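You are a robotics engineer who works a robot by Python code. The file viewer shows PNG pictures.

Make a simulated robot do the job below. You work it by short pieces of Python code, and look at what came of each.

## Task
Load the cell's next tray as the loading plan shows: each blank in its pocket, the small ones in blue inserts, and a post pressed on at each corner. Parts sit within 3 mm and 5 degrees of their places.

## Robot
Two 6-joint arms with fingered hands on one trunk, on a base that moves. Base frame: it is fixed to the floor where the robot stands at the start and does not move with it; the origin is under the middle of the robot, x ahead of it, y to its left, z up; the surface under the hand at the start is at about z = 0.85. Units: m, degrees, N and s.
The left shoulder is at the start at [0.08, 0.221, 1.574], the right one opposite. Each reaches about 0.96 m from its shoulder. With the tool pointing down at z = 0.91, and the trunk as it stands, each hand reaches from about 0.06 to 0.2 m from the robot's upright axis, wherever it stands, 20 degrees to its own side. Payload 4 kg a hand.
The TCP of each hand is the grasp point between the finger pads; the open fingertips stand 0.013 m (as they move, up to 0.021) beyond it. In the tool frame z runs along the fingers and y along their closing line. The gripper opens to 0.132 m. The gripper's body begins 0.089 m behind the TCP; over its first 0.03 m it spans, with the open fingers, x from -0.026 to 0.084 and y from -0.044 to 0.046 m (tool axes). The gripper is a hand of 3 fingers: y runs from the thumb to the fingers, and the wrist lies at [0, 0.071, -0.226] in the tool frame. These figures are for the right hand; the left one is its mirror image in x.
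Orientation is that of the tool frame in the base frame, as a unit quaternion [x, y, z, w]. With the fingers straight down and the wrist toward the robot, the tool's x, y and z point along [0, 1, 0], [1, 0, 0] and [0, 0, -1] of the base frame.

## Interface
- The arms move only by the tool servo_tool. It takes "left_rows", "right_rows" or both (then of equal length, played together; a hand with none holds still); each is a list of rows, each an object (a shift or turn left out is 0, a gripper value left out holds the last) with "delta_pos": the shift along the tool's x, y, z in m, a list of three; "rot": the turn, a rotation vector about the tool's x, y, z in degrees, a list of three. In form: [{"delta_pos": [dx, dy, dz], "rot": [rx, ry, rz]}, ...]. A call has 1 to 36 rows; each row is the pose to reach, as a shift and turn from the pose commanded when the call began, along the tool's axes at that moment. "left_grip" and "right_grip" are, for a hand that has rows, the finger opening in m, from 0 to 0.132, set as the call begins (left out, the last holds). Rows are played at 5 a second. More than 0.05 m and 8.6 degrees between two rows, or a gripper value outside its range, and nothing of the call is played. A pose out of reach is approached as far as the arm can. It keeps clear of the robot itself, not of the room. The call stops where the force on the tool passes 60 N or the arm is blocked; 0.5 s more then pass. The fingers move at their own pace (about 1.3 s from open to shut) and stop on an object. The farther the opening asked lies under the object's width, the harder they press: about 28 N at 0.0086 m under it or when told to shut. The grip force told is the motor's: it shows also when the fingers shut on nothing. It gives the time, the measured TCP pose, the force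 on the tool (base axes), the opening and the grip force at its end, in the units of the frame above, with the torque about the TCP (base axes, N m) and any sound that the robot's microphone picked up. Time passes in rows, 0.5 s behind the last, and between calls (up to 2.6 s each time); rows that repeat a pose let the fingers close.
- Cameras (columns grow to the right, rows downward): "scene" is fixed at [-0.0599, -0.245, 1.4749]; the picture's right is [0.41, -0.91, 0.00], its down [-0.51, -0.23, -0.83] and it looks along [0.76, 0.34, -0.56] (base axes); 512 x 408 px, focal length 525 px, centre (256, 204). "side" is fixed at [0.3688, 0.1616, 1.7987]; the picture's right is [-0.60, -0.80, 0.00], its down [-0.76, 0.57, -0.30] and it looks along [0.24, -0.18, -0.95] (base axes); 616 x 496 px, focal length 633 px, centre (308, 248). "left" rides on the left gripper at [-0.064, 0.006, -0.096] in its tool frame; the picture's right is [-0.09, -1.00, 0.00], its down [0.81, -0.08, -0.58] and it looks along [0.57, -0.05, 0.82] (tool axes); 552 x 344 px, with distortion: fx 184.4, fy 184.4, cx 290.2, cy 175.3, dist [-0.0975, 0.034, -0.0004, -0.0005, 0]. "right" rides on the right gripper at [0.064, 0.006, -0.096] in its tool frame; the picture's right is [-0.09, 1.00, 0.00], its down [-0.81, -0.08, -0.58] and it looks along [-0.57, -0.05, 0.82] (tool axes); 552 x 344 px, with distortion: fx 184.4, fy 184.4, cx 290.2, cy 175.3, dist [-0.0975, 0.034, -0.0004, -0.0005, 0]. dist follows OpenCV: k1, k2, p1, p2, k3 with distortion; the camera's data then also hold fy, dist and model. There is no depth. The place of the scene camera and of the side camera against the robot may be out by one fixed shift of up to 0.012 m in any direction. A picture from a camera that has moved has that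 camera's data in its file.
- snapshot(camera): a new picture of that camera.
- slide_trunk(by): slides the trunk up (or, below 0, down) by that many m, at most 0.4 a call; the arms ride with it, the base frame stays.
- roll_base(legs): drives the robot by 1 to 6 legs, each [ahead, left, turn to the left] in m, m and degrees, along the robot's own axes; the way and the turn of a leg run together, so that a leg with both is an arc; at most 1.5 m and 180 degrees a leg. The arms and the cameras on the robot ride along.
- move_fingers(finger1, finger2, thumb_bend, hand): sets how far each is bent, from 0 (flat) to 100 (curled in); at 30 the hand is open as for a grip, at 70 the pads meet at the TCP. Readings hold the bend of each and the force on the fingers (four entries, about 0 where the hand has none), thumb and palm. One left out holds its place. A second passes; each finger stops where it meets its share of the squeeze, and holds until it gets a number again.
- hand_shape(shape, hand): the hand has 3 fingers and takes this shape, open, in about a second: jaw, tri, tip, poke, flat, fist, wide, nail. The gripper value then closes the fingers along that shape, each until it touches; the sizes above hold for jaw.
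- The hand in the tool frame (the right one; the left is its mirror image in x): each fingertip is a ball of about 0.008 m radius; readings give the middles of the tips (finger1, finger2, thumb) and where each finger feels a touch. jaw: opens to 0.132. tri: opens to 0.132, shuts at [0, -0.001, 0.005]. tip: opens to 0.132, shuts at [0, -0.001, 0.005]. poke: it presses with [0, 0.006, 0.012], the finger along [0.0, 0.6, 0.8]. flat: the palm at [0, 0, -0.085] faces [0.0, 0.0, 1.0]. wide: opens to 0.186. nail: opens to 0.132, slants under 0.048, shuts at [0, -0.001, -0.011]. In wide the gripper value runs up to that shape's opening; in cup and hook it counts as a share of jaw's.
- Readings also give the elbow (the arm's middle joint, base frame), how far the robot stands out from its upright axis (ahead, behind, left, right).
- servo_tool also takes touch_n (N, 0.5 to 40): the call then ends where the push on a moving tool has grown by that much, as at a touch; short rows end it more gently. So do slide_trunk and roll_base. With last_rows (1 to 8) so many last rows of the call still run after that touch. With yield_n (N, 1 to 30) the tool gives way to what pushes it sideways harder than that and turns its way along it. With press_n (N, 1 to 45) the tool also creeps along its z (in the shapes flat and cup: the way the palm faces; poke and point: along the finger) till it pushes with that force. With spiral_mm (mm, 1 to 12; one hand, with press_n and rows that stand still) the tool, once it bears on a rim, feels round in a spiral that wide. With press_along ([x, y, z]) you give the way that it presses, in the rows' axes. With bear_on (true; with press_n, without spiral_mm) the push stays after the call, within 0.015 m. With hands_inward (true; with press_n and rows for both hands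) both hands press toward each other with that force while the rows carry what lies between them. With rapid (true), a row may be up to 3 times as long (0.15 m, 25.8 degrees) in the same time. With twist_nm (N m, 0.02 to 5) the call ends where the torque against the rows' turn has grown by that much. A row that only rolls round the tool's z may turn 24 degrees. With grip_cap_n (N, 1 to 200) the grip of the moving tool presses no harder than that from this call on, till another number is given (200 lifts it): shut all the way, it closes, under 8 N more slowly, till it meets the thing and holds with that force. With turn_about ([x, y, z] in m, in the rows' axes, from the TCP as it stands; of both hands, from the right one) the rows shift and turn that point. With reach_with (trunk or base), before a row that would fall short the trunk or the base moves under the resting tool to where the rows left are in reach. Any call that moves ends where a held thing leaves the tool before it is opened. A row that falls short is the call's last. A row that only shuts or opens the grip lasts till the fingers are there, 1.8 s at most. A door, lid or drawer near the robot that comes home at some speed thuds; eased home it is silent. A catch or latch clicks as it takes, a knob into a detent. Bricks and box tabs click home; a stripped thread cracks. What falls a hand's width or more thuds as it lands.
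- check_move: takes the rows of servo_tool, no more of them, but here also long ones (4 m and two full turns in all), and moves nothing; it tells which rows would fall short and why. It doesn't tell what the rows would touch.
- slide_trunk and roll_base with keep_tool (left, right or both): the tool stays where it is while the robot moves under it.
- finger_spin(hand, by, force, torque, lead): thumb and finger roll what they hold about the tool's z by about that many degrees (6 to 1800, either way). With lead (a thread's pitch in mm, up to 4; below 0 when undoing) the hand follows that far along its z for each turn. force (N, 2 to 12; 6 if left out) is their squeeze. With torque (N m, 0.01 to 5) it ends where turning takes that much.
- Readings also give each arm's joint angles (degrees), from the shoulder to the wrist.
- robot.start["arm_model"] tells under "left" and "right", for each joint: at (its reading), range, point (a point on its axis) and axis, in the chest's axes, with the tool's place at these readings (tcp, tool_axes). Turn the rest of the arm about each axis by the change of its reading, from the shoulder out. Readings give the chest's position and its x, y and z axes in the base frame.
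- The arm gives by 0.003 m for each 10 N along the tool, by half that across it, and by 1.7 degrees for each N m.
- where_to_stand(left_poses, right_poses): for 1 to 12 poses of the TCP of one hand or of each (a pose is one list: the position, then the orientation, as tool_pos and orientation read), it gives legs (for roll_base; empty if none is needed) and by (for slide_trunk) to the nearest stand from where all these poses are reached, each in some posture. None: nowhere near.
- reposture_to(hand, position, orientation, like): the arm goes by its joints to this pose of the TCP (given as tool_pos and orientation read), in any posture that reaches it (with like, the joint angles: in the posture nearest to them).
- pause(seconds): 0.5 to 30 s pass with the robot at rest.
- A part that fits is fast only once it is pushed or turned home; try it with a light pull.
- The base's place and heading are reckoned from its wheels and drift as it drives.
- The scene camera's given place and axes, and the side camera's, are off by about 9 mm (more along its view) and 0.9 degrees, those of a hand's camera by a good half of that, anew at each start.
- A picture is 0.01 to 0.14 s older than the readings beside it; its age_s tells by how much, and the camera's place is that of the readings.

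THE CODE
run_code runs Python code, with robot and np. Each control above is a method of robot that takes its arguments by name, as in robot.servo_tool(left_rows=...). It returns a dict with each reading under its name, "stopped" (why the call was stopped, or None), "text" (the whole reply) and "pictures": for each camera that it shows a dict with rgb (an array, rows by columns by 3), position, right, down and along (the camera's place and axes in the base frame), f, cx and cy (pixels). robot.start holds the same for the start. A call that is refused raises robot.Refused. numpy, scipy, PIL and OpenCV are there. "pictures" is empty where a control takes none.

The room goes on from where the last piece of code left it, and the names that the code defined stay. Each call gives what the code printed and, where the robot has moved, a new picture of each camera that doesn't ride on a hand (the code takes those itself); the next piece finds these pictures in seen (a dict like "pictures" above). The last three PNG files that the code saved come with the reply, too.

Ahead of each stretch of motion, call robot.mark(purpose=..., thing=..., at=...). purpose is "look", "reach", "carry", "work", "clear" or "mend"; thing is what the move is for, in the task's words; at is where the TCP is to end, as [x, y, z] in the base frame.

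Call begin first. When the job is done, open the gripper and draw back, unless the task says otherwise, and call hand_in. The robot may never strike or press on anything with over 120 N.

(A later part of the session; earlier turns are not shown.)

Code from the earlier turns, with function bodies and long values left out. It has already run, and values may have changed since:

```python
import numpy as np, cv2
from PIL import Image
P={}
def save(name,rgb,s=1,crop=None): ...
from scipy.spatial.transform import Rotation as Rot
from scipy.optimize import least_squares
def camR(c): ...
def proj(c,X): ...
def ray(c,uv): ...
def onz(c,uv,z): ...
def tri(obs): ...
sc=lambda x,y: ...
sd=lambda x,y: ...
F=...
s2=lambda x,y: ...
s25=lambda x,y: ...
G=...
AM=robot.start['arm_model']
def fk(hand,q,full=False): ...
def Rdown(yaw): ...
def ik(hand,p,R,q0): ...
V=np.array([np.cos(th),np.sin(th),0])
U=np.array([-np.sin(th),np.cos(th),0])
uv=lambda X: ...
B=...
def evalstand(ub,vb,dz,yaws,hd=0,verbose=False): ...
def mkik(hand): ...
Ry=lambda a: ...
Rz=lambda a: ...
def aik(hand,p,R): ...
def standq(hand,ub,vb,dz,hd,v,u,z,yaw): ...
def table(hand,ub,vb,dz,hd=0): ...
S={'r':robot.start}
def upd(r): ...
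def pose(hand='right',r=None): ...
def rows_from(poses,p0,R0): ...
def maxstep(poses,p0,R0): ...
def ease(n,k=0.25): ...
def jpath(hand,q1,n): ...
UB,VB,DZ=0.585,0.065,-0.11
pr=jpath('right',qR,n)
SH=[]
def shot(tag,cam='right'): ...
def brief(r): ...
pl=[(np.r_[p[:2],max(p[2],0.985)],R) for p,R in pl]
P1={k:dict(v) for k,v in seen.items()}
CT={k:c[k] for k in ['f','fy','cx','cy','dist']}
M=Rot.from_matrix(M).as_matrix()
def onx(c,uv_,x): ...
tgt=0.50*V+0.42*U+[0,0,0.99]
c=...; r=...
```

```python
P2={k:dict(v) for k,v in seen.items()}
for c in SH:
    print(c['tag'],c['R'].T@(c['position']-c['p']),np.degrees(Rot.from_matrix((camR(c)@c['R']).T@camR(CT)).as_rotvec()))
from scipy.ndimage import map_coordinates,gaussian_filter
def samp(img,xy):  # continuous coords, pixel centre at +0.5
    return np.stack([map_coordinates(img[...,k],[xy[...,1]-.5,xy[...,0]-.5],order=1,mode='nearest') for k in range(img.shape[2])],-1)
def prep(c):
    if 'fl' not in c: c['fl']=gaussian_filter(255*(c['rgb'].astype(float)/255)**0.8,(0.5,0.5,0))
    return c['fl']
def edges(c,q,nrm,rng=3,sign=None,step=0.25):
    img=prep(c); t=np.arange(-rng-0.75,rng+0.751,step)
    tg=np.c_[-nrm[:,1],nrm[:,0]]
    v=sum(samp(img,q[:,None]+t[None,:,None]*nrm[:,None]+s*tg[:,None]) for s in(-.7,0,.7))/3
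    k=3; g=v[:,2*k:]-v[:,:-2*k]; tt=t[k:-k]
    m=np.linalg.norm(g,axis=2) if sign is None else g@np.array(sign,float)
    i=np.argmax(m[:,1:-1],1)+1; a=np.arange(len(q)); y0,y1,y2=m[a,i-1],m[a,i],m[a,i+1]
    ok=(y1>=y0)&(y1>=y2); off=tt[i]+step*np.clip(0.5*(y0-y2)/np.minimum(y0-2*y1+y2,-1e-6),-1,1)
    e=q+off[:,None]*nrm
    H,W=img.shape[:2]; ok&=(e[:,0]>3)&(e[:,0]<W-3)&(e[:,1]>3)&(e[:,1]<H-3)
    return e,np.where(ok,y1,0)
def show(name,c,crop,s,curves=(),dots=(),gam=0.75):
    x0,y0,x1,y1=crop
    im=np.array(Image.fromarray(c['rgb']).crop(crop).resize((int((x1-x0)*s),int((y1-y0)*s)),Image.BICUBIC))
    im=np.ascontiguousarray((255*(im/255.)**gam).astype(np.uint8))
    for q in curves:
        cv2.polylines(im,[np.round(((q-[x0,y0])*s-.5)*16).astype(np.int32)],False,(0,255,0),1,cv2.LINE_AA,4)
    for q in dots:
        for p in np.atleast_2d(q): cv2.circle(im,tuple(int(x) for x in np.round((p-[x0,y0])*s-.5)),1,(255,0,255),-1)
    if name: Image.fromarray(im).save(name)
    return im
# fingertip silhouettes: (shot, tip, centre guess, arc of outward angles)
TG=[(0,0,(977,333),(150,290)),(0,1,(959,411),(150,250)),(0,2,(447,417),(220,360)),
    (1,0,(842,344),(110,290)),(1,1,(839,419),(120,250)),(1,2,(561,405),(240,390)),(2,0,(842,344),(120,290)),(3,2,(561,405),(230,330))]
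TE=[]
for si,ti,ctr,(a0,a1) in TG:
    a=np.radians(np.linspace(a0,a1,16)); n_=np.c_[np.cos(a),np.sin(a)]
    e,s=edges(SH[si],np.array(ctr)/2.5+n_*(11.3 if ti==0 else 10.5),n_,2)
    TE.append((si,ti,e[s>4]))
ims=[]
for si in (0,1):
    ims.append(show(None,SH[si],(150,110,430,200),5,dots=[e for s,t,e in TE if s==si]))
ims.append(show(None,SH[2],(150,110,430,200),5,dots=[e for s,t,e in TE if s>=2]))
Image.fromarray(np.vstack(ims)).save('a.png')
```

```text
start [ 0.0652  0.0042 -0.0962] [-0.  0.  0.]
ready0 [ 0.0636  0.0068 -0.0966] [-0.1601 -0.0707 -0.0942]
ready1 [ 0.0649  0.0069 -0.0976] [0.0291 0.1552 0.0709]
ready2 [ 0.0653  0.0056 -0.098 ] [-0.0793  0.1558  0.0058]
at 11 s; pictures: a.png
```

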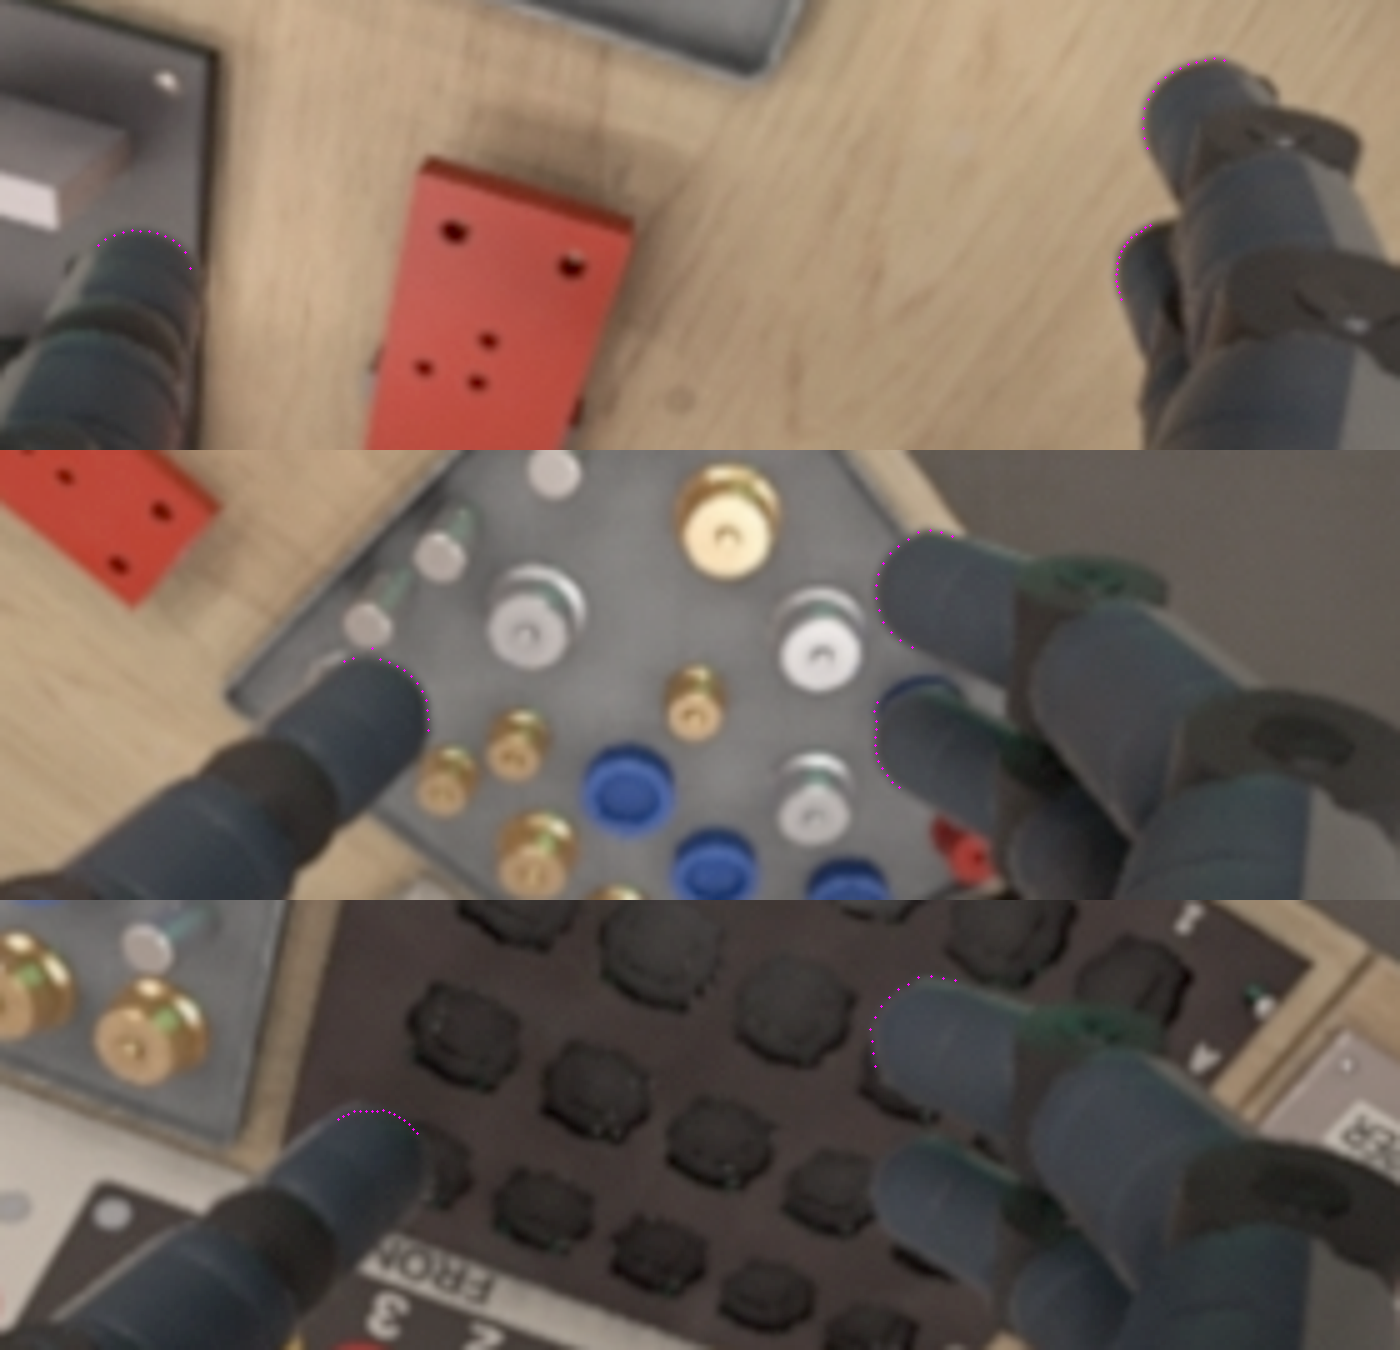

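```python
OB={ # hand shots, 2.5x coords
0:dict(S4=(229,67),P4=(307,122),P3=(453,189),P2=(556,222),L3=(488,61),L4=(700,215),S1=(747,62)),
1:dict(S4=(696,248),T4=(739,318),L2=(786,377),L3=(638,367),S3=(722,404),S2=(631,426),S1=(595,444),T3=(640,483),T2=(681,518),T1=(720,546),L1=(782,459),P4=(652,286),P3=(595,328),P2=(559,361),P1=(766,542),I3=(689,446),I2=(732,487),I1=(799,500)),
2:dict(M=(493,128),L1=(373,154),L3=(62,62),L4=(82,211),S3=(246,107),S2=(207,202),S1=(208,252),T3=(289,288),T2=(370,323),T1=(440,348),P1=(449,298),I1=(469,226),I2=(385,245),I3=(291,204),I4=(383,38),pinA5=(608,111),cA5=(605,63),cA1=(1033,305),pinA1=(1007,326),bA3=(554,517),bD2=(541,711)),
3:dict(M=(375,129),L1=(190,159),T3=(116,348),T2=(249,397),T1=(350,425),P1=(344,368),I1=(369,268),I2=(254,290),I3=(80,226),pinA5=(547,104),cA5=(538,31),cA1=(1133,372),pinA1=(1100,402),bA3=(508,628))}
OB[1]['bA3']=(729,665)
FX={**F,**G,'bA3':B['A3'],'bD2':B['D2']}
names=list(FX); X0=np.array([tri([(P['scene'],FX[k][0]),(P['side'],FX[k][1])])[0] for k in names])
def mkcam(base,pos,Rm):
    c={k:base[k] for k in ('f','fy','cx','cy','dist') if k in base}; c['position']=pos; c['right'],c['down'],c['along']=Rm; return c
rv=lambda w:Rot.from_rotvec(w).as_matrix()
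HE0p=np.array([0.064,0.006,-0.096]); 
HE0R=Rot.from_matrix([camR(c)@c['R'] for c in SH]).mean().as_matrix()
def toolcam(he): return mkcam(CT,HE0p+he[:3],HE0R@rv(he[3:6]).T)
def handcam(he,p,R):
    t=toolcam(he); return mkcam(CT,p+R@t['position'],camR(t)@R.T)
def meanpose(c):
    # tool pose from the reading and, independently, from the picture's own camera data
    R2=Rot.from_matrix(camR(c).T@HE0R).as_matrix(); p2=c['position']-R2@HE0p
    return (c['p']+p2)/2,Rot.from_matrix([c['R'],R2]).mean().as_matrix()
MP=[meanpose(c) for c in SH]
cen=np.array([0.6,0.1,0])
def unpack(x):
    return dict(he=x[:6],sc=x[6:12],sd=x[12:18],od=x[18:21],dp=x[21:45].reshape(4,6),rad=x[45],X=X0+x[46:].reshape(-1,3))
def res(x,usetips=1,verbose=False):
    d=unpack(x); out=[]; Ro=Rz(d['od'][2])
    old=lambda X:(X-cen-np.r_[d['od'][:2],0])@Ro+cen   # new frame -> old frame
    Xo=old(d['X'])
    for j,(k,e) in enumerate((('scene',d['sc']),('side',d['sd']))):
        c=mkcam(P[k],P[k]['position']+e[:3],camR(P[k])@rv(e[3:]).T)
        rr=(proj(c,Xo)-np.array([FX[n][j] for n in names])); out.append(rr.ravel()/0.5); out+= [e[:3]/0.01,e[3:]/np.radians(0.7)]
        if verbose: print(k,np.sqrt((rr**2).mean()))
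    for i,ob in OB.items():
        p,R=MP[i]; c=handcam(d['he'],p+d['dp'][i,:3],rv(d['dp'][i,3:])@R)
        XX=(Xo if i<2 else d['X'])[[names.index(k) for k in ob]]
        rr=proj(c,XX)-np.array(list(ob.values()))/2.5; out.append(rr.ravel()/0.5)
        if verbose: print(i,np.sqrt((rr**2).mean()))
    out+=[d['dp'][:,:3].ravel()/0.0007,d['dp'][:,3:].ravel()/np.radians(0.1),d['he'][:3]/0.005,d['he'][3:]/np.radians(0.5),d['od']/[0.02,0.02,0.03],[d['rad']/0.001]]
    t=toolcam(d['he'])
    for si,ti,e in TE[:6]:
        dd=ray(t,e); w=SH[si]['tips'][ti]-t['position']; rr=np.linalg.norm(np.cross(dd,w),axis=1)-0.008-d['rad']
        out.append(usetips*rr/0.0012)
        if verbose: print('tip',si,ti,(rr*1000).round(1))
    return np.concatenate(out)
for ut in (0,1):
    s=least_squares(res,np.zeros(46+3*len(names)),args=(ut,),loss='soft_l1',x_scale=0.001); d=unpack(s.x); res(s.x,ut,True)
    sg=np.sqrt(np.diag(np.linalg.inv(s.jac.T@s.jac)))
    print('he',d['he'][:3]*1000,np.degrees(d['he'][3:]),'sig',sg[:3]*1000,np.degrees(sg[3:6]),'od',d['od'],'rad',d['rad']); print(d['sc'],d['sd']); print(d['dp'][:,:3]*1000)
for k,X in zip(names,d['X']): print(k,X,uv(X))
```

```text
scene 0.21082205335570117
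side 0.29153046691079654
0 0.10293617126338278
1 0.4446097054197574
2 0.34764117924271454
3 0.32932389690089087
tip 0 0 [3.4 3.7 4.  4.2 4.4 4.4 4.4 4.3 4.2 3.9 3.7 3.4 3.  2.6 2.4 1.8]
tip 0 1 [3.4 3.7 4.  4.4 4.6 4.9 5.1 5.3 5.4 5.5 5.5 5.5 5.3 5.3 5.2 5.1]
tip 0 2 [3.1 3.7 4.3 4.7 5.  5.2 5.4 5.6 5.6 5.6 5.5 5.1 4. ]
tip 1 0 [-0.8 -0.   0.7  1.4  1.9  2.4  2.8  3.   3.2  3.2  3.1  3.   2.9  2.5  1.9  1.1]
tip 1 1 [-1.3 -0.6 -0.   0.6  1.2  1.8  2.2  2.6  3.1  3.7  4.7  5.2]
tip 1 2 [4.3 4.6 6.2 5.  5.  4.9 4.8 4.7 4.4 4.1 3.7 3.1 2.5 2. ]
he [-1.682   5.7044 -0.5379] [ 0.0464 -0.0893  0.0654] sig [1.6541 1.6117 4.3663] [0.2316 0.259  0.3453] od [ 0.003   0.0077 -0.0047] rad 2.2618013161200357e-22
[-0.0013 -0.0021 -0.0013  0.0026  0.0035  0.0004] [ 0.0042 -0.0074 -0.0011 -0.      0.0025  0.0045]
[[ 0.0138 -0.02   -0.2175]
 [-0.023   0.0684  0.2047]
 [-0.6851  0.149  -0.0803]
 [ 0.6754 -0.1585  0.1041]]
scene 0.21364752082221386
side 0.28955141298721904
0 0.10790339807387934
1 0.4499233720233183
2 0.3459082324572669
3 0.33061874535858976
tip 0 0 [ 0.1  0.  -0.1 -0.1 -0.1 -0.1 -0.2 -0.2 -0.3 -0.4 -0.5 -0.5 -0.6 -0.6 -0.4 -0.5]
tip 0 1 [0.1 0.1 0.  0.1 0.1 0.1 0.2 0.2 0.3 0.3 0.2 0.2 0.1 0.1 0.1 0.1]
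tip 0 2 [ 0.5  0.5  0.5  0.4  0.3  0.2  0.1  0.  -0.1 -0.2 -0.4 -0.6 -1.4]
tip 1 0 [ 0.2  0.3  0.3  0.4  0.3  0.3  0.3  0.2  0.2  0.  -0.2 -0.2 -0.2 -0.4 -0.8 -1.2]
tip 1 1 [-0.3 -0.4 -0.5 -0.5 -0.5 -0.5 -0.6 -0.6 -0.5 -0.1  0.7  1.1]
tip 1 2 [ 0.7  0.7  1.9  0.5  0.4  0.3  0.3  0.3  0.2  0.1  0.1 -0.1 -0.2 -0. ]
he [-1.0522  6.1676 -9.4417] [ 0.239  -0.1053 -0.4767] sig [0.5955 0.6386 0.776 ] [0.2063 0.2237 0.1984] od [ 0.006   0.0071 -0.0035] rad 2.0389912201195836e-05
[-0.0016 -0.0057  0.0066  0.0001  0.0013  0.0092] [ 0.0013 -0.0066  0.0073 -0.0024  0.0027  0.0128]
[[-0.0714  0.4038 -0.1188]
 [ 0.08   -0.3191  0.3115]
 [-0.7773  0.2446 -0.2515]
 [ 0.7544 -0.2544  0.0133]]
T1 [ 0.72   -0.0313  0.8818] [[0.2818 0.6633 0.8818]]
T2 [ 0.6999 -0.0821  0.8823] [[0.2272 0.667  0.8823]]
T3 [ 0.6724 -0.134   0.8814] [[0.1685 0.6646 0.8814]]
T4 [ 0.4875 -0.1217  0.8814] [[0.1    0.4925 0.8814]]
S1 [ 0.6489 -0.1847  0.8767] [[0.1127 0.6652 0.8767]]
S2 [ 0.6163 -0.1616  0.8768] [[0.1195 0.6259 0.8768]]
S3 [ 0.5643 -0.1002  0.8773] [[0.1526 0.5525 0.8773]]
S4 [ 0.4559 -0.1684  0.8785] [[0.0443 0.484  0.8785]]
L1 [ 0.5866 -0.0315  0.8834] [[0.2241 0.543  0.8834]]
L2 [ 0.5153 -0.0679  0.8819] [[0.1605 0.4943 0.8819]]
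L3 [ 0.5546 -0.1752  0.8827] [[0.0807 0.576  0.8827]]
L4 [ 0.6254 -0.2362  0.8818] [[0.0561 0.6661 0.8818]]
M [0.5749 0.0492 0.8821] [[0.2919 0.4977 0.8821]]
I1 [0.6328 0.0138 0.8726] [[0.2849 0.5652 0.8726]]
I2 [ 0.644  -0.0527  0.8731] [[0.2297 0.604  0.8731]]
I3 [ 0.6166 -0.1081  0.8745] [[0.1679 0.6031 0.8745]]
I4 [ 0.5322 -0.0064  0.8736] [[0.2233 0.4831 0.8736]]
P1 [ 0.6757 -0.0023  0.8967] [[0.2888 0.6108 0.8967]]
P2 [ 0.5691 -0.2307  0.8964] [[0.0368 0.6129 0.8964]]
P3 [ 0.5318 -0.2137  0.8962] [[0.036  0.572  0.8962]]
P4 [ 0.4867 -0.1869  0.896 ] [[0.0409 0.5197 0.896 ]]
pinA5 [0.5678 0.1208 0.8823] [[0.3535 0.4605 0.8823]]
A5 [0.6041 0.1517 0.8726] [[0.397  0.4799 0.8726]]
A4 [0.6283 0.2009 0.8729] [[0.4518 0.4806 0.8729]]
B5 [0.6623 0.1246 0.8738] [[0.3975 0.5441 0.8738]]
C5 [0.7196 0.098  0.8741] [[0.3982 0.6073 0.8741]]
D5 [0.7779 0.0714 0.8737] [[0.3993 0.6714 0.8737]]
D4 [0.8015 0.1215 0.8733] [[0.4547 0.6711 0.8733]]
D3 [0.8242 0.1715 0.8739] [[0.5096 0.6701 0.8739]]
pinD5 [0.7798 0.0228 0.8837] [[0.3563 0.694  0.8837]]
pinA1 [0.6977 0.4016 0.8812] [[0.6629 0.4568 0.8812]]
cA5 [0.5438 0.1183 0.8703] [[0.3409 0.4399 0.8703]]
cD5 [0.7909 0.0017 0.8714] [[0.3421 0.7131 0.8714]]
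cA1 [0.684  0.4222 0.8706] [[0.6755 0.4356 0.8706]]
bA3 [0.8576 0.0445 0.9243] [[0.4093 0.7549 0.9243]]
bD2 [0.9417 0.0541 1.05  ] [[0.4542 0.8267 1.05  ]]
at 11 s; pictures: none, as the robot has not moved
```

```python
BA=d; HE=d['he'].copy(); W={k:X.copy() for k,X in zip(names,d['X'])}
Ro=Rz(d['od'][2]); od=np.r_[d['od'][:2],0]
def tonew(c): return mkcam(c,Ro@(c['position']-cen)+cen+od,camR(c)@Ro.T)
FC={}
for k,e in (('scene',d['sc']),('side',d['sd'])):
    FC[k]=tonew(mkcam(P[k],P[k]['position']+e[:3],camR(P[k])@rv(e[3:]).T))
HC=[]
for i in range(4):
    c=handcam(HE,MP[i][0]+d['dp'][i,:3],rv(d['dp'][i,3:])@MP[i][1]); c=tonew(c) if i<2 else c; c['rgb']=SH[i]['rgb']; HC.append(c)
def withimg(c,pic): c=dict(c); c['rgb']=pic['rgb']; c.pop('fl',None); return c
def ring(ctr,r,z,n=48,a0=0,a1=360):
    a=np.radians(np.linspace(a0,a1,n)); return np.c_[ctr[0]+r*np.cos(a),ctr[1]+r*np.sin(a),np.full(n,z)]
ZF=0.858
PROF={'T':[(.0185,0),(.0185,.004),(.015,.005),(.015,.022),(.003,.025)],'S':[(.013,0),(.013,.004),(.0105,.005),(.0105,.017),(.003,.020)],'I':[(.0195,0),(.0195,.015),(.0145,.015),(.0145,.005)],'P':[(.008,0),(.008,.0385)]}
PROF['L']=PROF['M']=PROF['T']
PARTS=[k for k in F if k!='pinA5']
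def curves(c,ks=None): return [proj(c,ring(W[k],r,ZF+z)) for k in (ks or PARTS) for r,z in PROF[k[0]] if (W[k]-c['position'])@c['along']>0.5*np.linalg.norm(W[k]-c['position'])]
a=show(None,HC[3],(0,0,240,190),6); Image.fromarray(a).save('a.png')
show('b.png',HC[3],(0,0,240,190),6,curves(HC[3]))
cs=withimg(FC['scene'],P2['scene']); show('c.png',cs,(230,220,450,390),7,curves(cs))
t=toolcam(HE)
print('thumb',onx(t,[s25(561,405),s25(510,452),s25(410,548),s25(385,720)],0))
print('f1',onx(t,[s25(842,344),s25(915,372),s25(1010,462),s25(980,680)],0.012))
```

```text
thumb [[ 0.     -0.041   0.0064]
 [ 0.     -0.0477 -0.0153]
 [ 0.     -0.0567 -0.0464]
 [ 0.     -0.0413 -0.0789]]
f1 [[ 0.012   0.0379  0.0065]
 [ 0.012   0.0511 -0.0114]
 [ 0.012   0.0563 -0.0455]
 [ 0.012   0.0354 -0.0816]]
at 11 s; pictures: a.png, b.png, c.png
```

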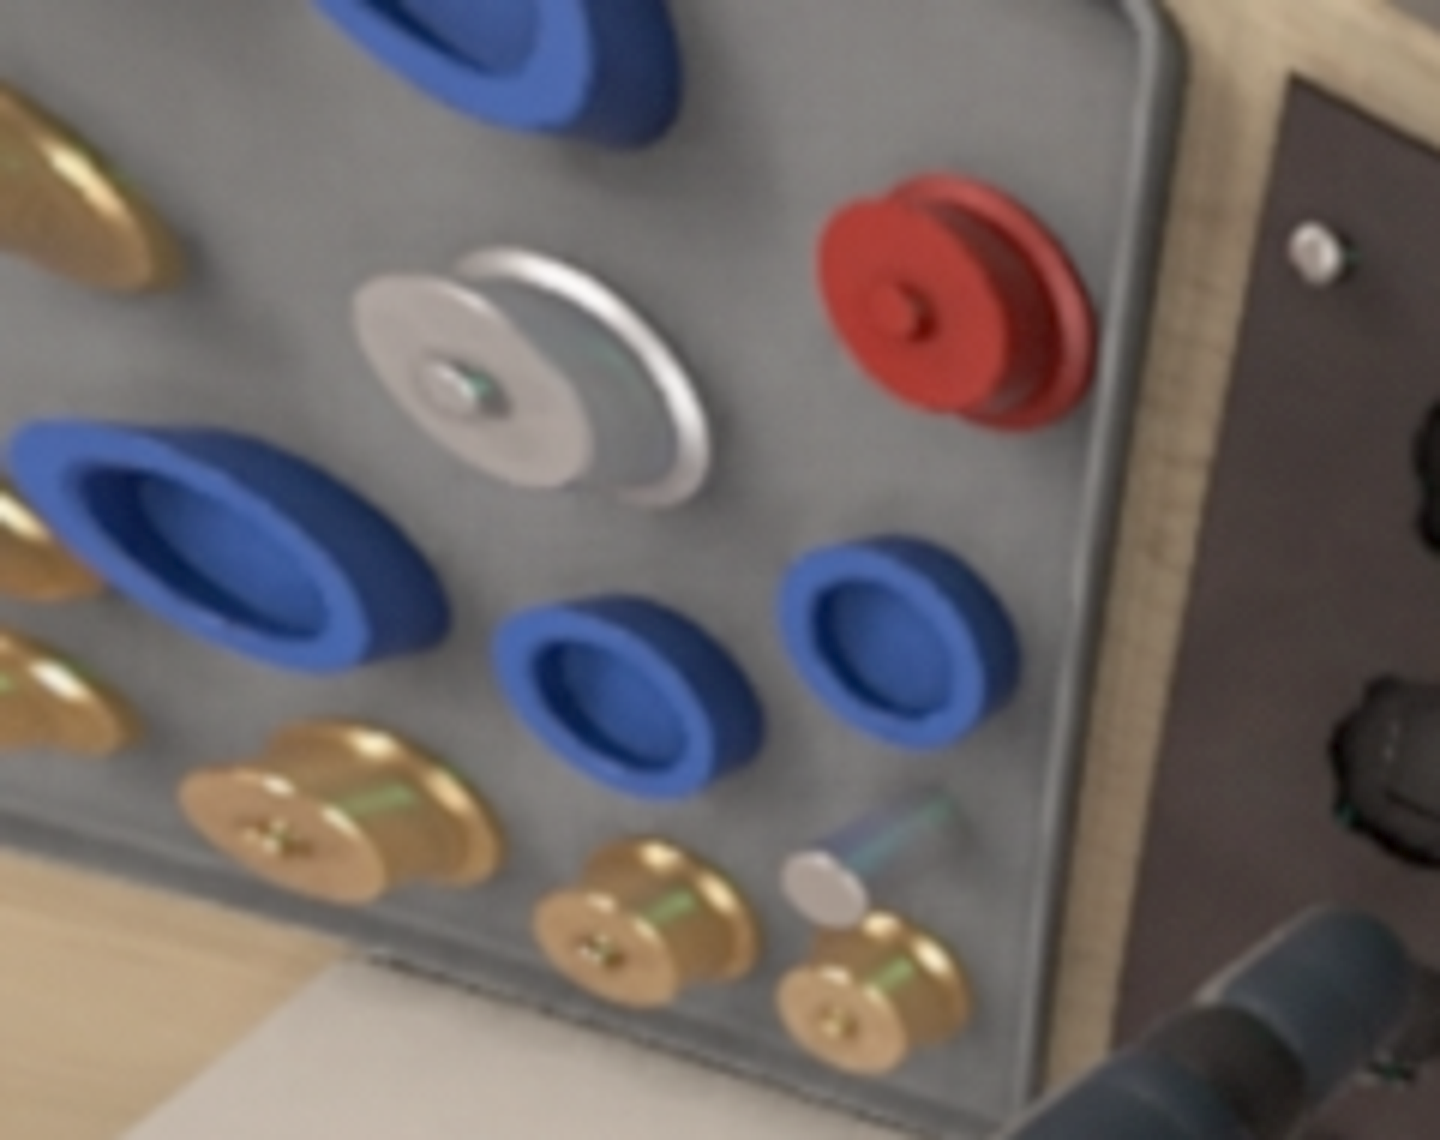

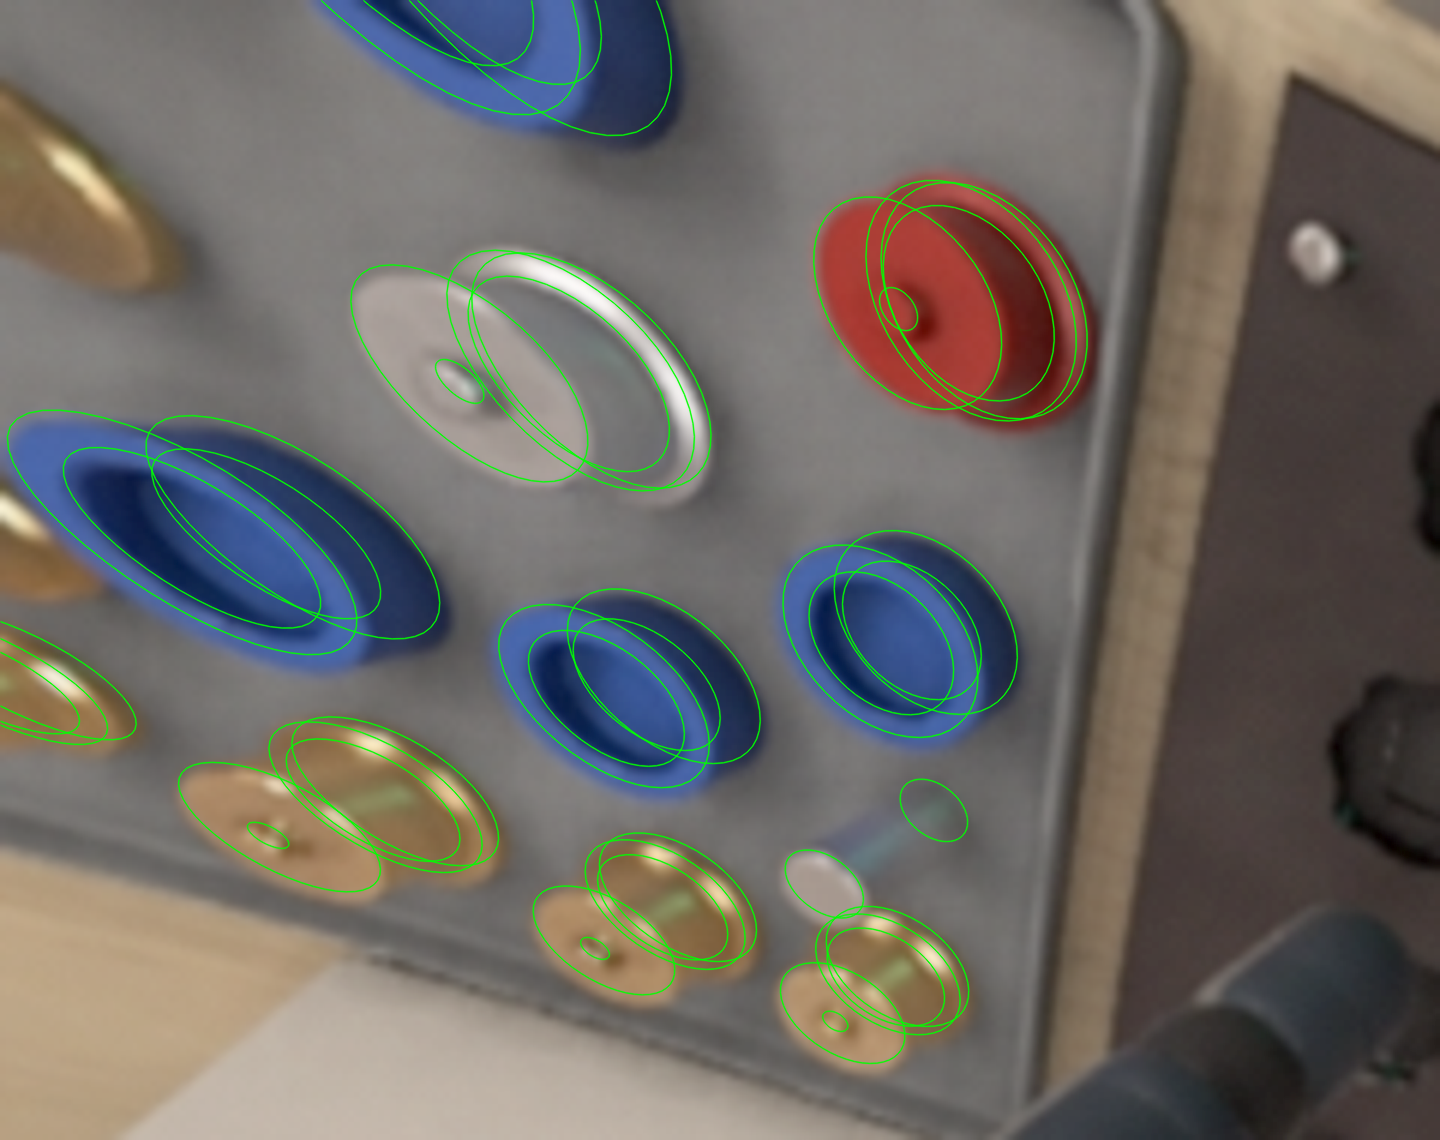

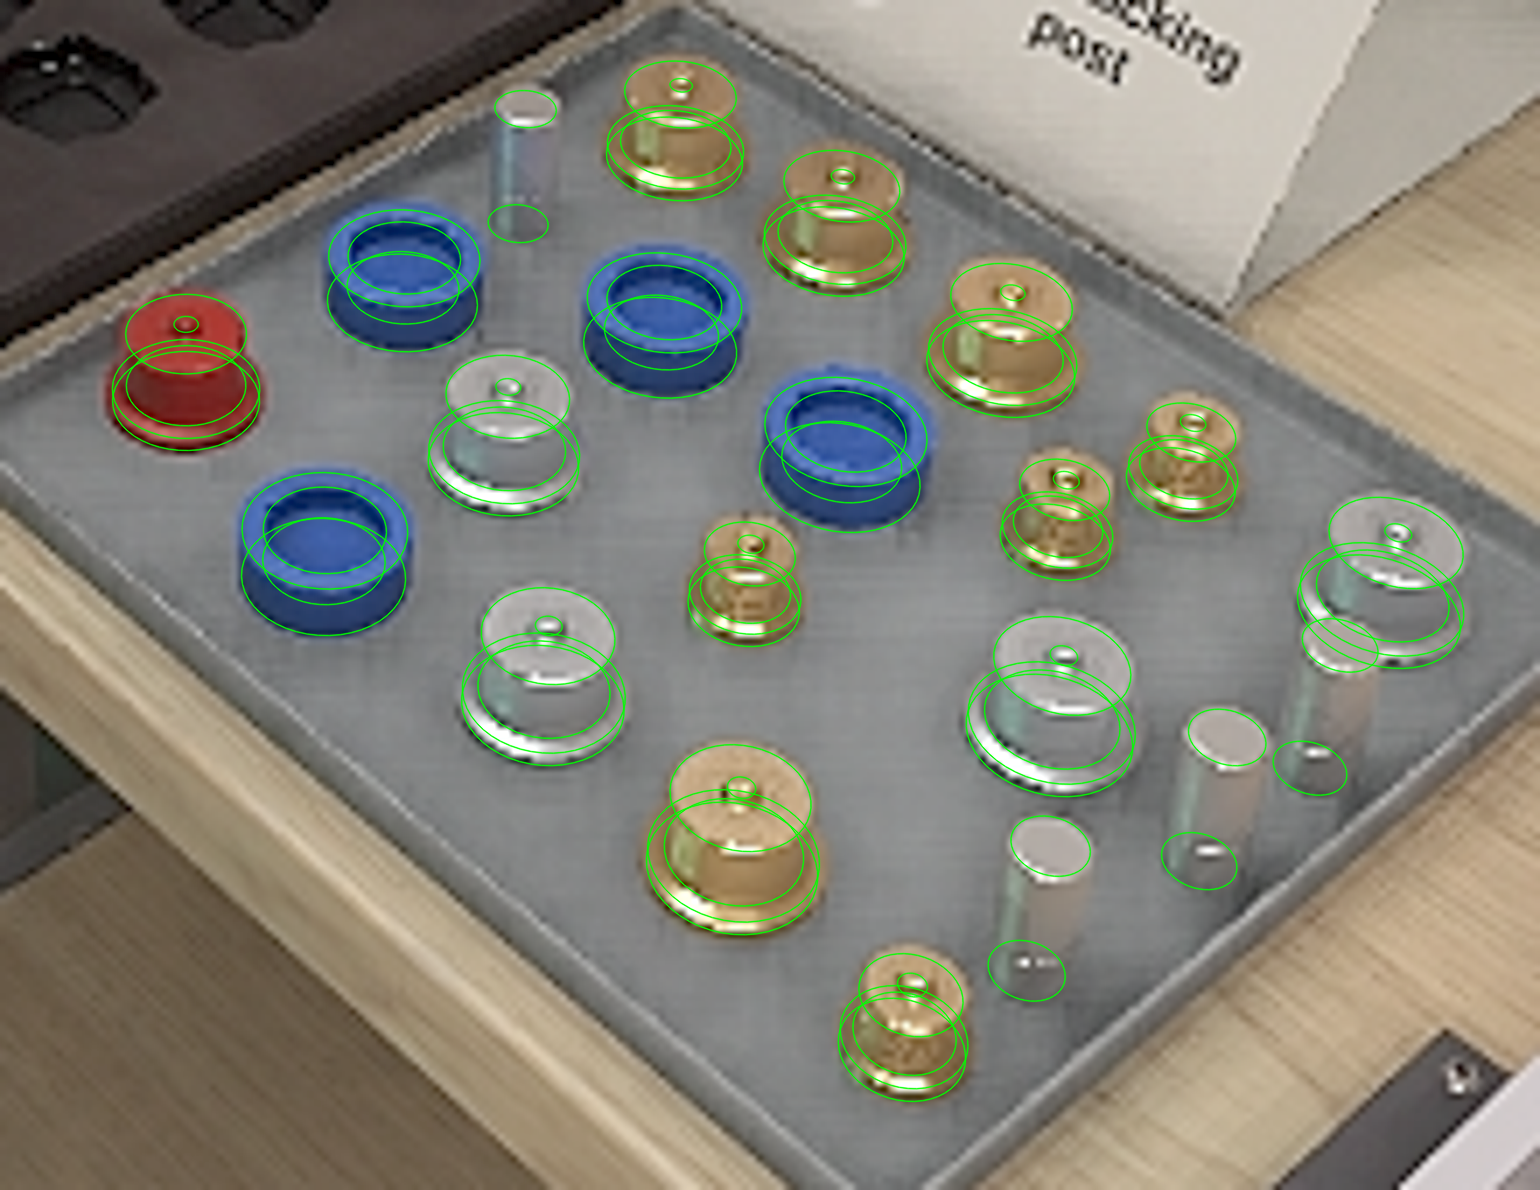

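```python
def chest(r=None):
    r=r or S['r']; return np.array(r['chest position']),Rot.from_matrix(np.array(r['chest axes']).T).as_matrix()
def armq(p,R):
    cp,cR=chest(); return aik('right',cR.T@(p-cp),cR.T@R)
print(armq(*pose()),S['r']['right_joint angles'])
TH=-25.5
RY=lambda yaw:Rdown(yaw+TH)   # heading in bench terms
def fingerpts(w):
    out=[]
    al=np.radians(np.interp(w,[0,0.0616,0.132],[55,36,10]))
    for x,sg,y in((.012,1,w/2+.0074),(-.012,1,w/2+.0074),(0,-1,w/2+.009)):
        t=np.array([x,y,.005]); dd=t+[0,.022*np.sin(al),-.022*np.cos(al)]; pp=np.array([x,.057,-.046])
        for s in np.linspace(0,1,5): out.append(np.r_[(t+(dd-t)*s)*[1,sg,1],.008+.0015*s])
        for s in np.linspace(.2,1,5): out.append(np.r_[(dd+(pp-dd)*s)*[1,sg,1],.0095+.002*s])
    return np.array(out)
CYL={'T':[(.0195,0,.005),(.015,0,.022),(.0035,0,.025)],'S':[(.013,0,.005),(.0105,0,.017),(.003,0,.02)],'I':[(.02,0,.015)],'P':[(.008,0,.041)]}
CYL['L']=CYL['M']=CYL['T']
GR={'T':(.015,.018,.037),'S':(.0105,.014,.027),'I':(.02,.0125,.047),'P':(.008,.029,.022)}  # radius, grip height, opening
GR['L']=GR['M']=GR['T']
bc=uv(onz(FC['side'],[sd(52,280),sd(1130,77),sd(1395,990),sd(232,1232)],ZF+.008)); print(bc)
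BINUV=(bc[1:3,0].mean(),bc[[0,3],0].mean(),bc[2:,1].mean(),bc[:2,1].mean())
def cyldist(pts,ctr,z0,prof):
    rr=np.linalg.norm(pts[:,:2]-ctr[:2],axis=1); best=9
    for R_,a,b in prof:
        dr=rr-R_; dz=pts[:,2]-(z0+b)
        dist=np.where((dr>0)&(dz>0),np.hypot(dr,dz),np.maximum(dr,dz))-pts[:,3]; best=min(best,dist.min())
    return best
def clear(k,yaw,left,w=None,ret=False):
    R_,h,w0=GR[k[0]]; f=fingerpts(w or w0); R=RY(yaw)
    p=np.r_[W[k][:2],ZF+h+.005]; pts=np.c_[f[:,:3]@R.T+p,f[:,3]]
    cl={j:cyldist(pts,W[j],ZF,CYL[j[0]]) for j in left if j!=k}
    q=uv(pts[:,:3]); dw=np.min(np.abs(np.c_[q[:,0]-BINUV[0],q[:,0]-BINUV[1],q[:,1]-BINUV[2],q[:,1]-BINUV[3]]),1)
    cl['wall']=(np.hypot(np.maximum(dw-.001,0),np.maximum(q[:,2]-ZF-.009,0))-pts[:,3]).min()
    j=min(cl,key=cl.get); m=min(armq(p,R)[1],armq(p+[0,0,.06],R)[1])
    return cl[j]*1000,j,m
ys=np.arange(30,161,10)
def ctable(left):
    print('    ',' '.join('%9d'%y for y in ys))
    for k in left:
        print('%-4s'%k,' '.join('%9s'%(lambda c:'%.0f/%s'%(c[0],c[1][:2]) if c[2]>4 else '.')(clear(k,y,left)) for y in ys))
ctable(PARTS)
```

```text
(array([   -20.1999, -18904.0603,      0.    ,  19022.0157,    -41.3643,   -104.7096,   -115.3772]), np.float64(-18875.015720613363)) [-20.3, -2.9, 0.0, 121.0, -41.5, -104.9, -115.5]
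[[0.319  0.704  0.866 ]
 [0.0185 0.7081 0.866 ]
 [0.0157 0.4453 0.866 ]
 [0.317  0.4405 0.866 ]]
            30        40        50        60        70        80        90       100       110       120       130       140       150       160
T1           .         .         .         .         .         .         .         .         .         .         .         .         .         .
T2           .         .         .         .         .         .         .         .         .         .         .         .         .         .
T3           .         .         .         .         .         .         .         .         .         .         .         .         .         .
T4           .         .         .         .         .         .         .         .         .         .         .         .         .         .
S1           .         .         .         .         .         .         .         .         .         .         .         .         .         .
S2           .         .         .         .         .         .         .         .         .         .         .         .         .         .
S3           .         .         .         .         .         .         .         .         .         .         .         .         .         .
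S4           .         .         .         .         .         .         .         .         .         .         .         .         .         .
L1           .         .         .         .         .         .         .         .         .         .         .         .         .         .
L2           .         .         .         .         .         .         .         .         .         .         .         .         .         .
L3           .         .         .         .         .         .         .         .         .         .         .         .         .         .
L4           .         .         .         .         .         .         .         .         .         .         .         .         .         .
M            .         .         .         .         .         .         .         .         .         .         .         .         .         .
I1           .         .         .         .         .         .         .         .         .         .         .         .         .         .
I2           .         .         .         .         .         .         .         .         .         .         .         .         .         .
I3           .         .         .         .         .         .         .         .         .         .         .         .         .         .
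I4           .         .         .         .         .         .         .         .         .         .         .         .         .         .
P1           .         .         .         .         .         .         .         .         .         .         .         .         .         .
P2           .         .         .         .         .         .         .         .         .         .         .         .         .         .
P3           .         .         .         .         .         .         .         .         .         .         .         .         .         .
P4           .         .         .         .         .         .         .         .         .         .         .         .         .         .
at 11 s; pictures: none, as the robot has not moved
```

```python
def aik(hand,p,R):
    R0t=Rot.from_matrix(np.array([[0,0.7634,0.6459],[1,0,0],[0,0.6459,-0.7634]])).as_matrix(); Wt=np.array([0,0.0705,-0.2258])
    e1=np.array([0.038,-0.375]); e2=np.array([-0.038,-0.342]); l1=np.linalg.norm(e1); l2=np.linalg.norm(e2)
    a1=np.arctan2(e1[0],-e1[1]); a2=np.arctan2(e2[0],-e2[1])
    s=1 if hand=='left' else -1
    w=p+R@Wt-np.array([0.0739,0.221*s,0])
    az=np.arctan2(w[1],w[0]); r=np.hypot(w[0],w[1]); d=np.hypot(r,w[2])
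    c=(d*d-l1*l1-l2*l2)/(2*l1*l2)
    if c>1: return None,-99
    b=np.arccos(c); q3=b+a1-a2
    q1=np.arctan2(r,-w[2])-np.arctan2(l2*np.sin(b),l1+l2*np.cos(b))-a1
    M=(Rz(az)@Ry(-(q1+q3))).T@R@R0t.T
    bb=np.arccos(np.clip(M[2,2],-1,1)); a=np.arctan2(M[1,2],M[0,2]); cc=np.arctan2(M[2,1],-M[2,0])
    q=np.degrees([s*az,q1,0,q3,s*a,-bb,s*cc]); I=[0,1,3,4,5,6]
    rg=np.array(AM[hand]['range'])[I]; mm=np.minimum(q[I]-rg[:,0],rg[:,1]-q[I]); mm[2]-=20
    return q,mm.min()
print(armq(*pose()))
ctable(PARTS)
```

```text
(array([ -20.1999,   -2.2392,    0.    ,  120.1947,  -41.5725, -104.614 , -115.4299]), np.float64(6.805297601366959))
            30        40        50        60        70        80        90       100       110       120       130       140       150       160
T1           .         .         .         .      3/wa     -0/T2     -2/T2     -2/T2      0/T2      3/wa      4/wa     -2/P1     -8/P1         .
T2           .         .         .     -1/T1     -3/T1     -3/T1     -0/T1     -1/T1     -3/T1     -3/T1      0/T1      5/T1      5/I2         .
T3           .         .      4/T2      1/T2      0/T2      1/T2      2/T2      0/T2      0/T2      2/T2      6/T2      6/I3         .         .
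T4           .         .      6/L2      2/L2      1/L2      2/L2      4/L2      1/L2      1/L2      1/P4      6/P4         .         .     13/wa
S1           .         .      3/T3     -1/T3     -2/T3     -2/T3     -2/L4     -2/T3     -2/T3     -1/T3     -4/S2     -6/S2         .         .
S2           .         .      4/S1      3/T3      1/I3     -1/I3     -2/I3     -2/I3     -0/I3     -0/I3     -2/I3     -2/I3         .         .
S3           .         .         .     -0/I3      3/I3      7/I3     11/I3     13/L1     11/L1     10/L1      5/L2      1/L2         .         .
S4           .     -3/P4     -0/T4     -2/T4     -2/T4     -2/wa     -2/wa     -2/T4     -1/T4      0/wa         .         .     -2/P4     -8/P4
L1           .         .         .         .      9/I1      6/I1      6/I1      6/I1      9/I1     12/I1      8/I4      5/I4         .         .
L2           .         .         .      8/I4      5/T4      2/T4      1/T4      3/T4      6/I4      5/I4      6/I4         .         .      8/S3
L3           .         .      8/P4      2/P3     -6/P3    -13/P3    -13/P3     -6/P3      2/P3     -3/P2     -6/P2         .         .     11/P2
L4           .         .         .         .      5/S1      6/S1      6/wa      6/wa      5/S1      6/S1      9/S1         .         .      6/P2
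M            .         .         .         .         .      1/wa      1/wa      1/wa      1/wa      1/wa      1/wa      1/wa      1/wa         .
I1           .         .         .         .         .     -5/wa     -4/wa     -5/wa     -5/wa     -5/wa     -4/wa     -3/wa     -1/wa         .
I2           .         .         .         .     -8/P1     -5/P1     -7/P1     -8/P1     -3/P1      3/I1      3/I1      1/I1      1/L1         .
I3           .         .         .     -2/I2     -3/I2     -2/I2     -0/I2     -2/I2     -3/S2     -3/S2     -0/S2      5/S2         .         .
I4           .         .         .         .       2/M      3/L2     -1/L2     -3/L2     -1/L2      3/L2      3/wa      1/wa         .         .
P1           .         .         .         .         .     14/wa     14/wa     14/wa     11/I1      9/I1      8/I1      7/I1      7/I1         .
P2        3/P3      9/P3     10/L4     12/L4     12/wa     12/wa     12/wa     11/L3     11/L3      8/P3      3/P3         .         .     -9/P3
P3           .     -3/P2      2/P2      3/L3      4/L3      5/L3      5/L3      4/L3      3/L3      3/L3      3/L3         .         .     -2/P2
P4           .      8/P3     13/wa     13/wa     12/wa     12/wa     12/wa     10/S4      8/S4      6/S4         .         .      5/S4      2/P3
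at 11 s; pictures: none, as the robot has not moved
```

```python
def rectify(c,z,u0,u1,v0,v1,res=0.00025,gain=None):
    us=np.arange(u1,u0,-res); vs=np.arange(v1,v0,-res); UU,VV=np.meshgrid(us,vs)
    X=UU.reshape(-1,1)*U+VV.reshape(-1,1)*V+[0,0,z]
    q=proj(c,X).reshape(*UU.shape,2).astype(np.float32)-.5
    return cv2.remap(c['rgb'],q[...,0],q[...,1],cv2.INTER_CUBIC)
bright=lambda im,g=3:np.clip(im.astype(float)*g,0,255).astype(np.uint8)
Image.fromarray(bright(rectify(HC[3],0.8725,0.33,0.69,0.425,0.725))).save('a.png')
cs=withimg(FC['side'],P1['side'])
Image.fromarray(bright(rectify(cs,0.8725,0.33,0.69,0.425,0.725))).save('b.png')
save('c.png',bright(P['left']['rgb'],2),6,(130,0,370,150))
```

```text
at 11 s; pictures: a.png, b.png, c.png
```

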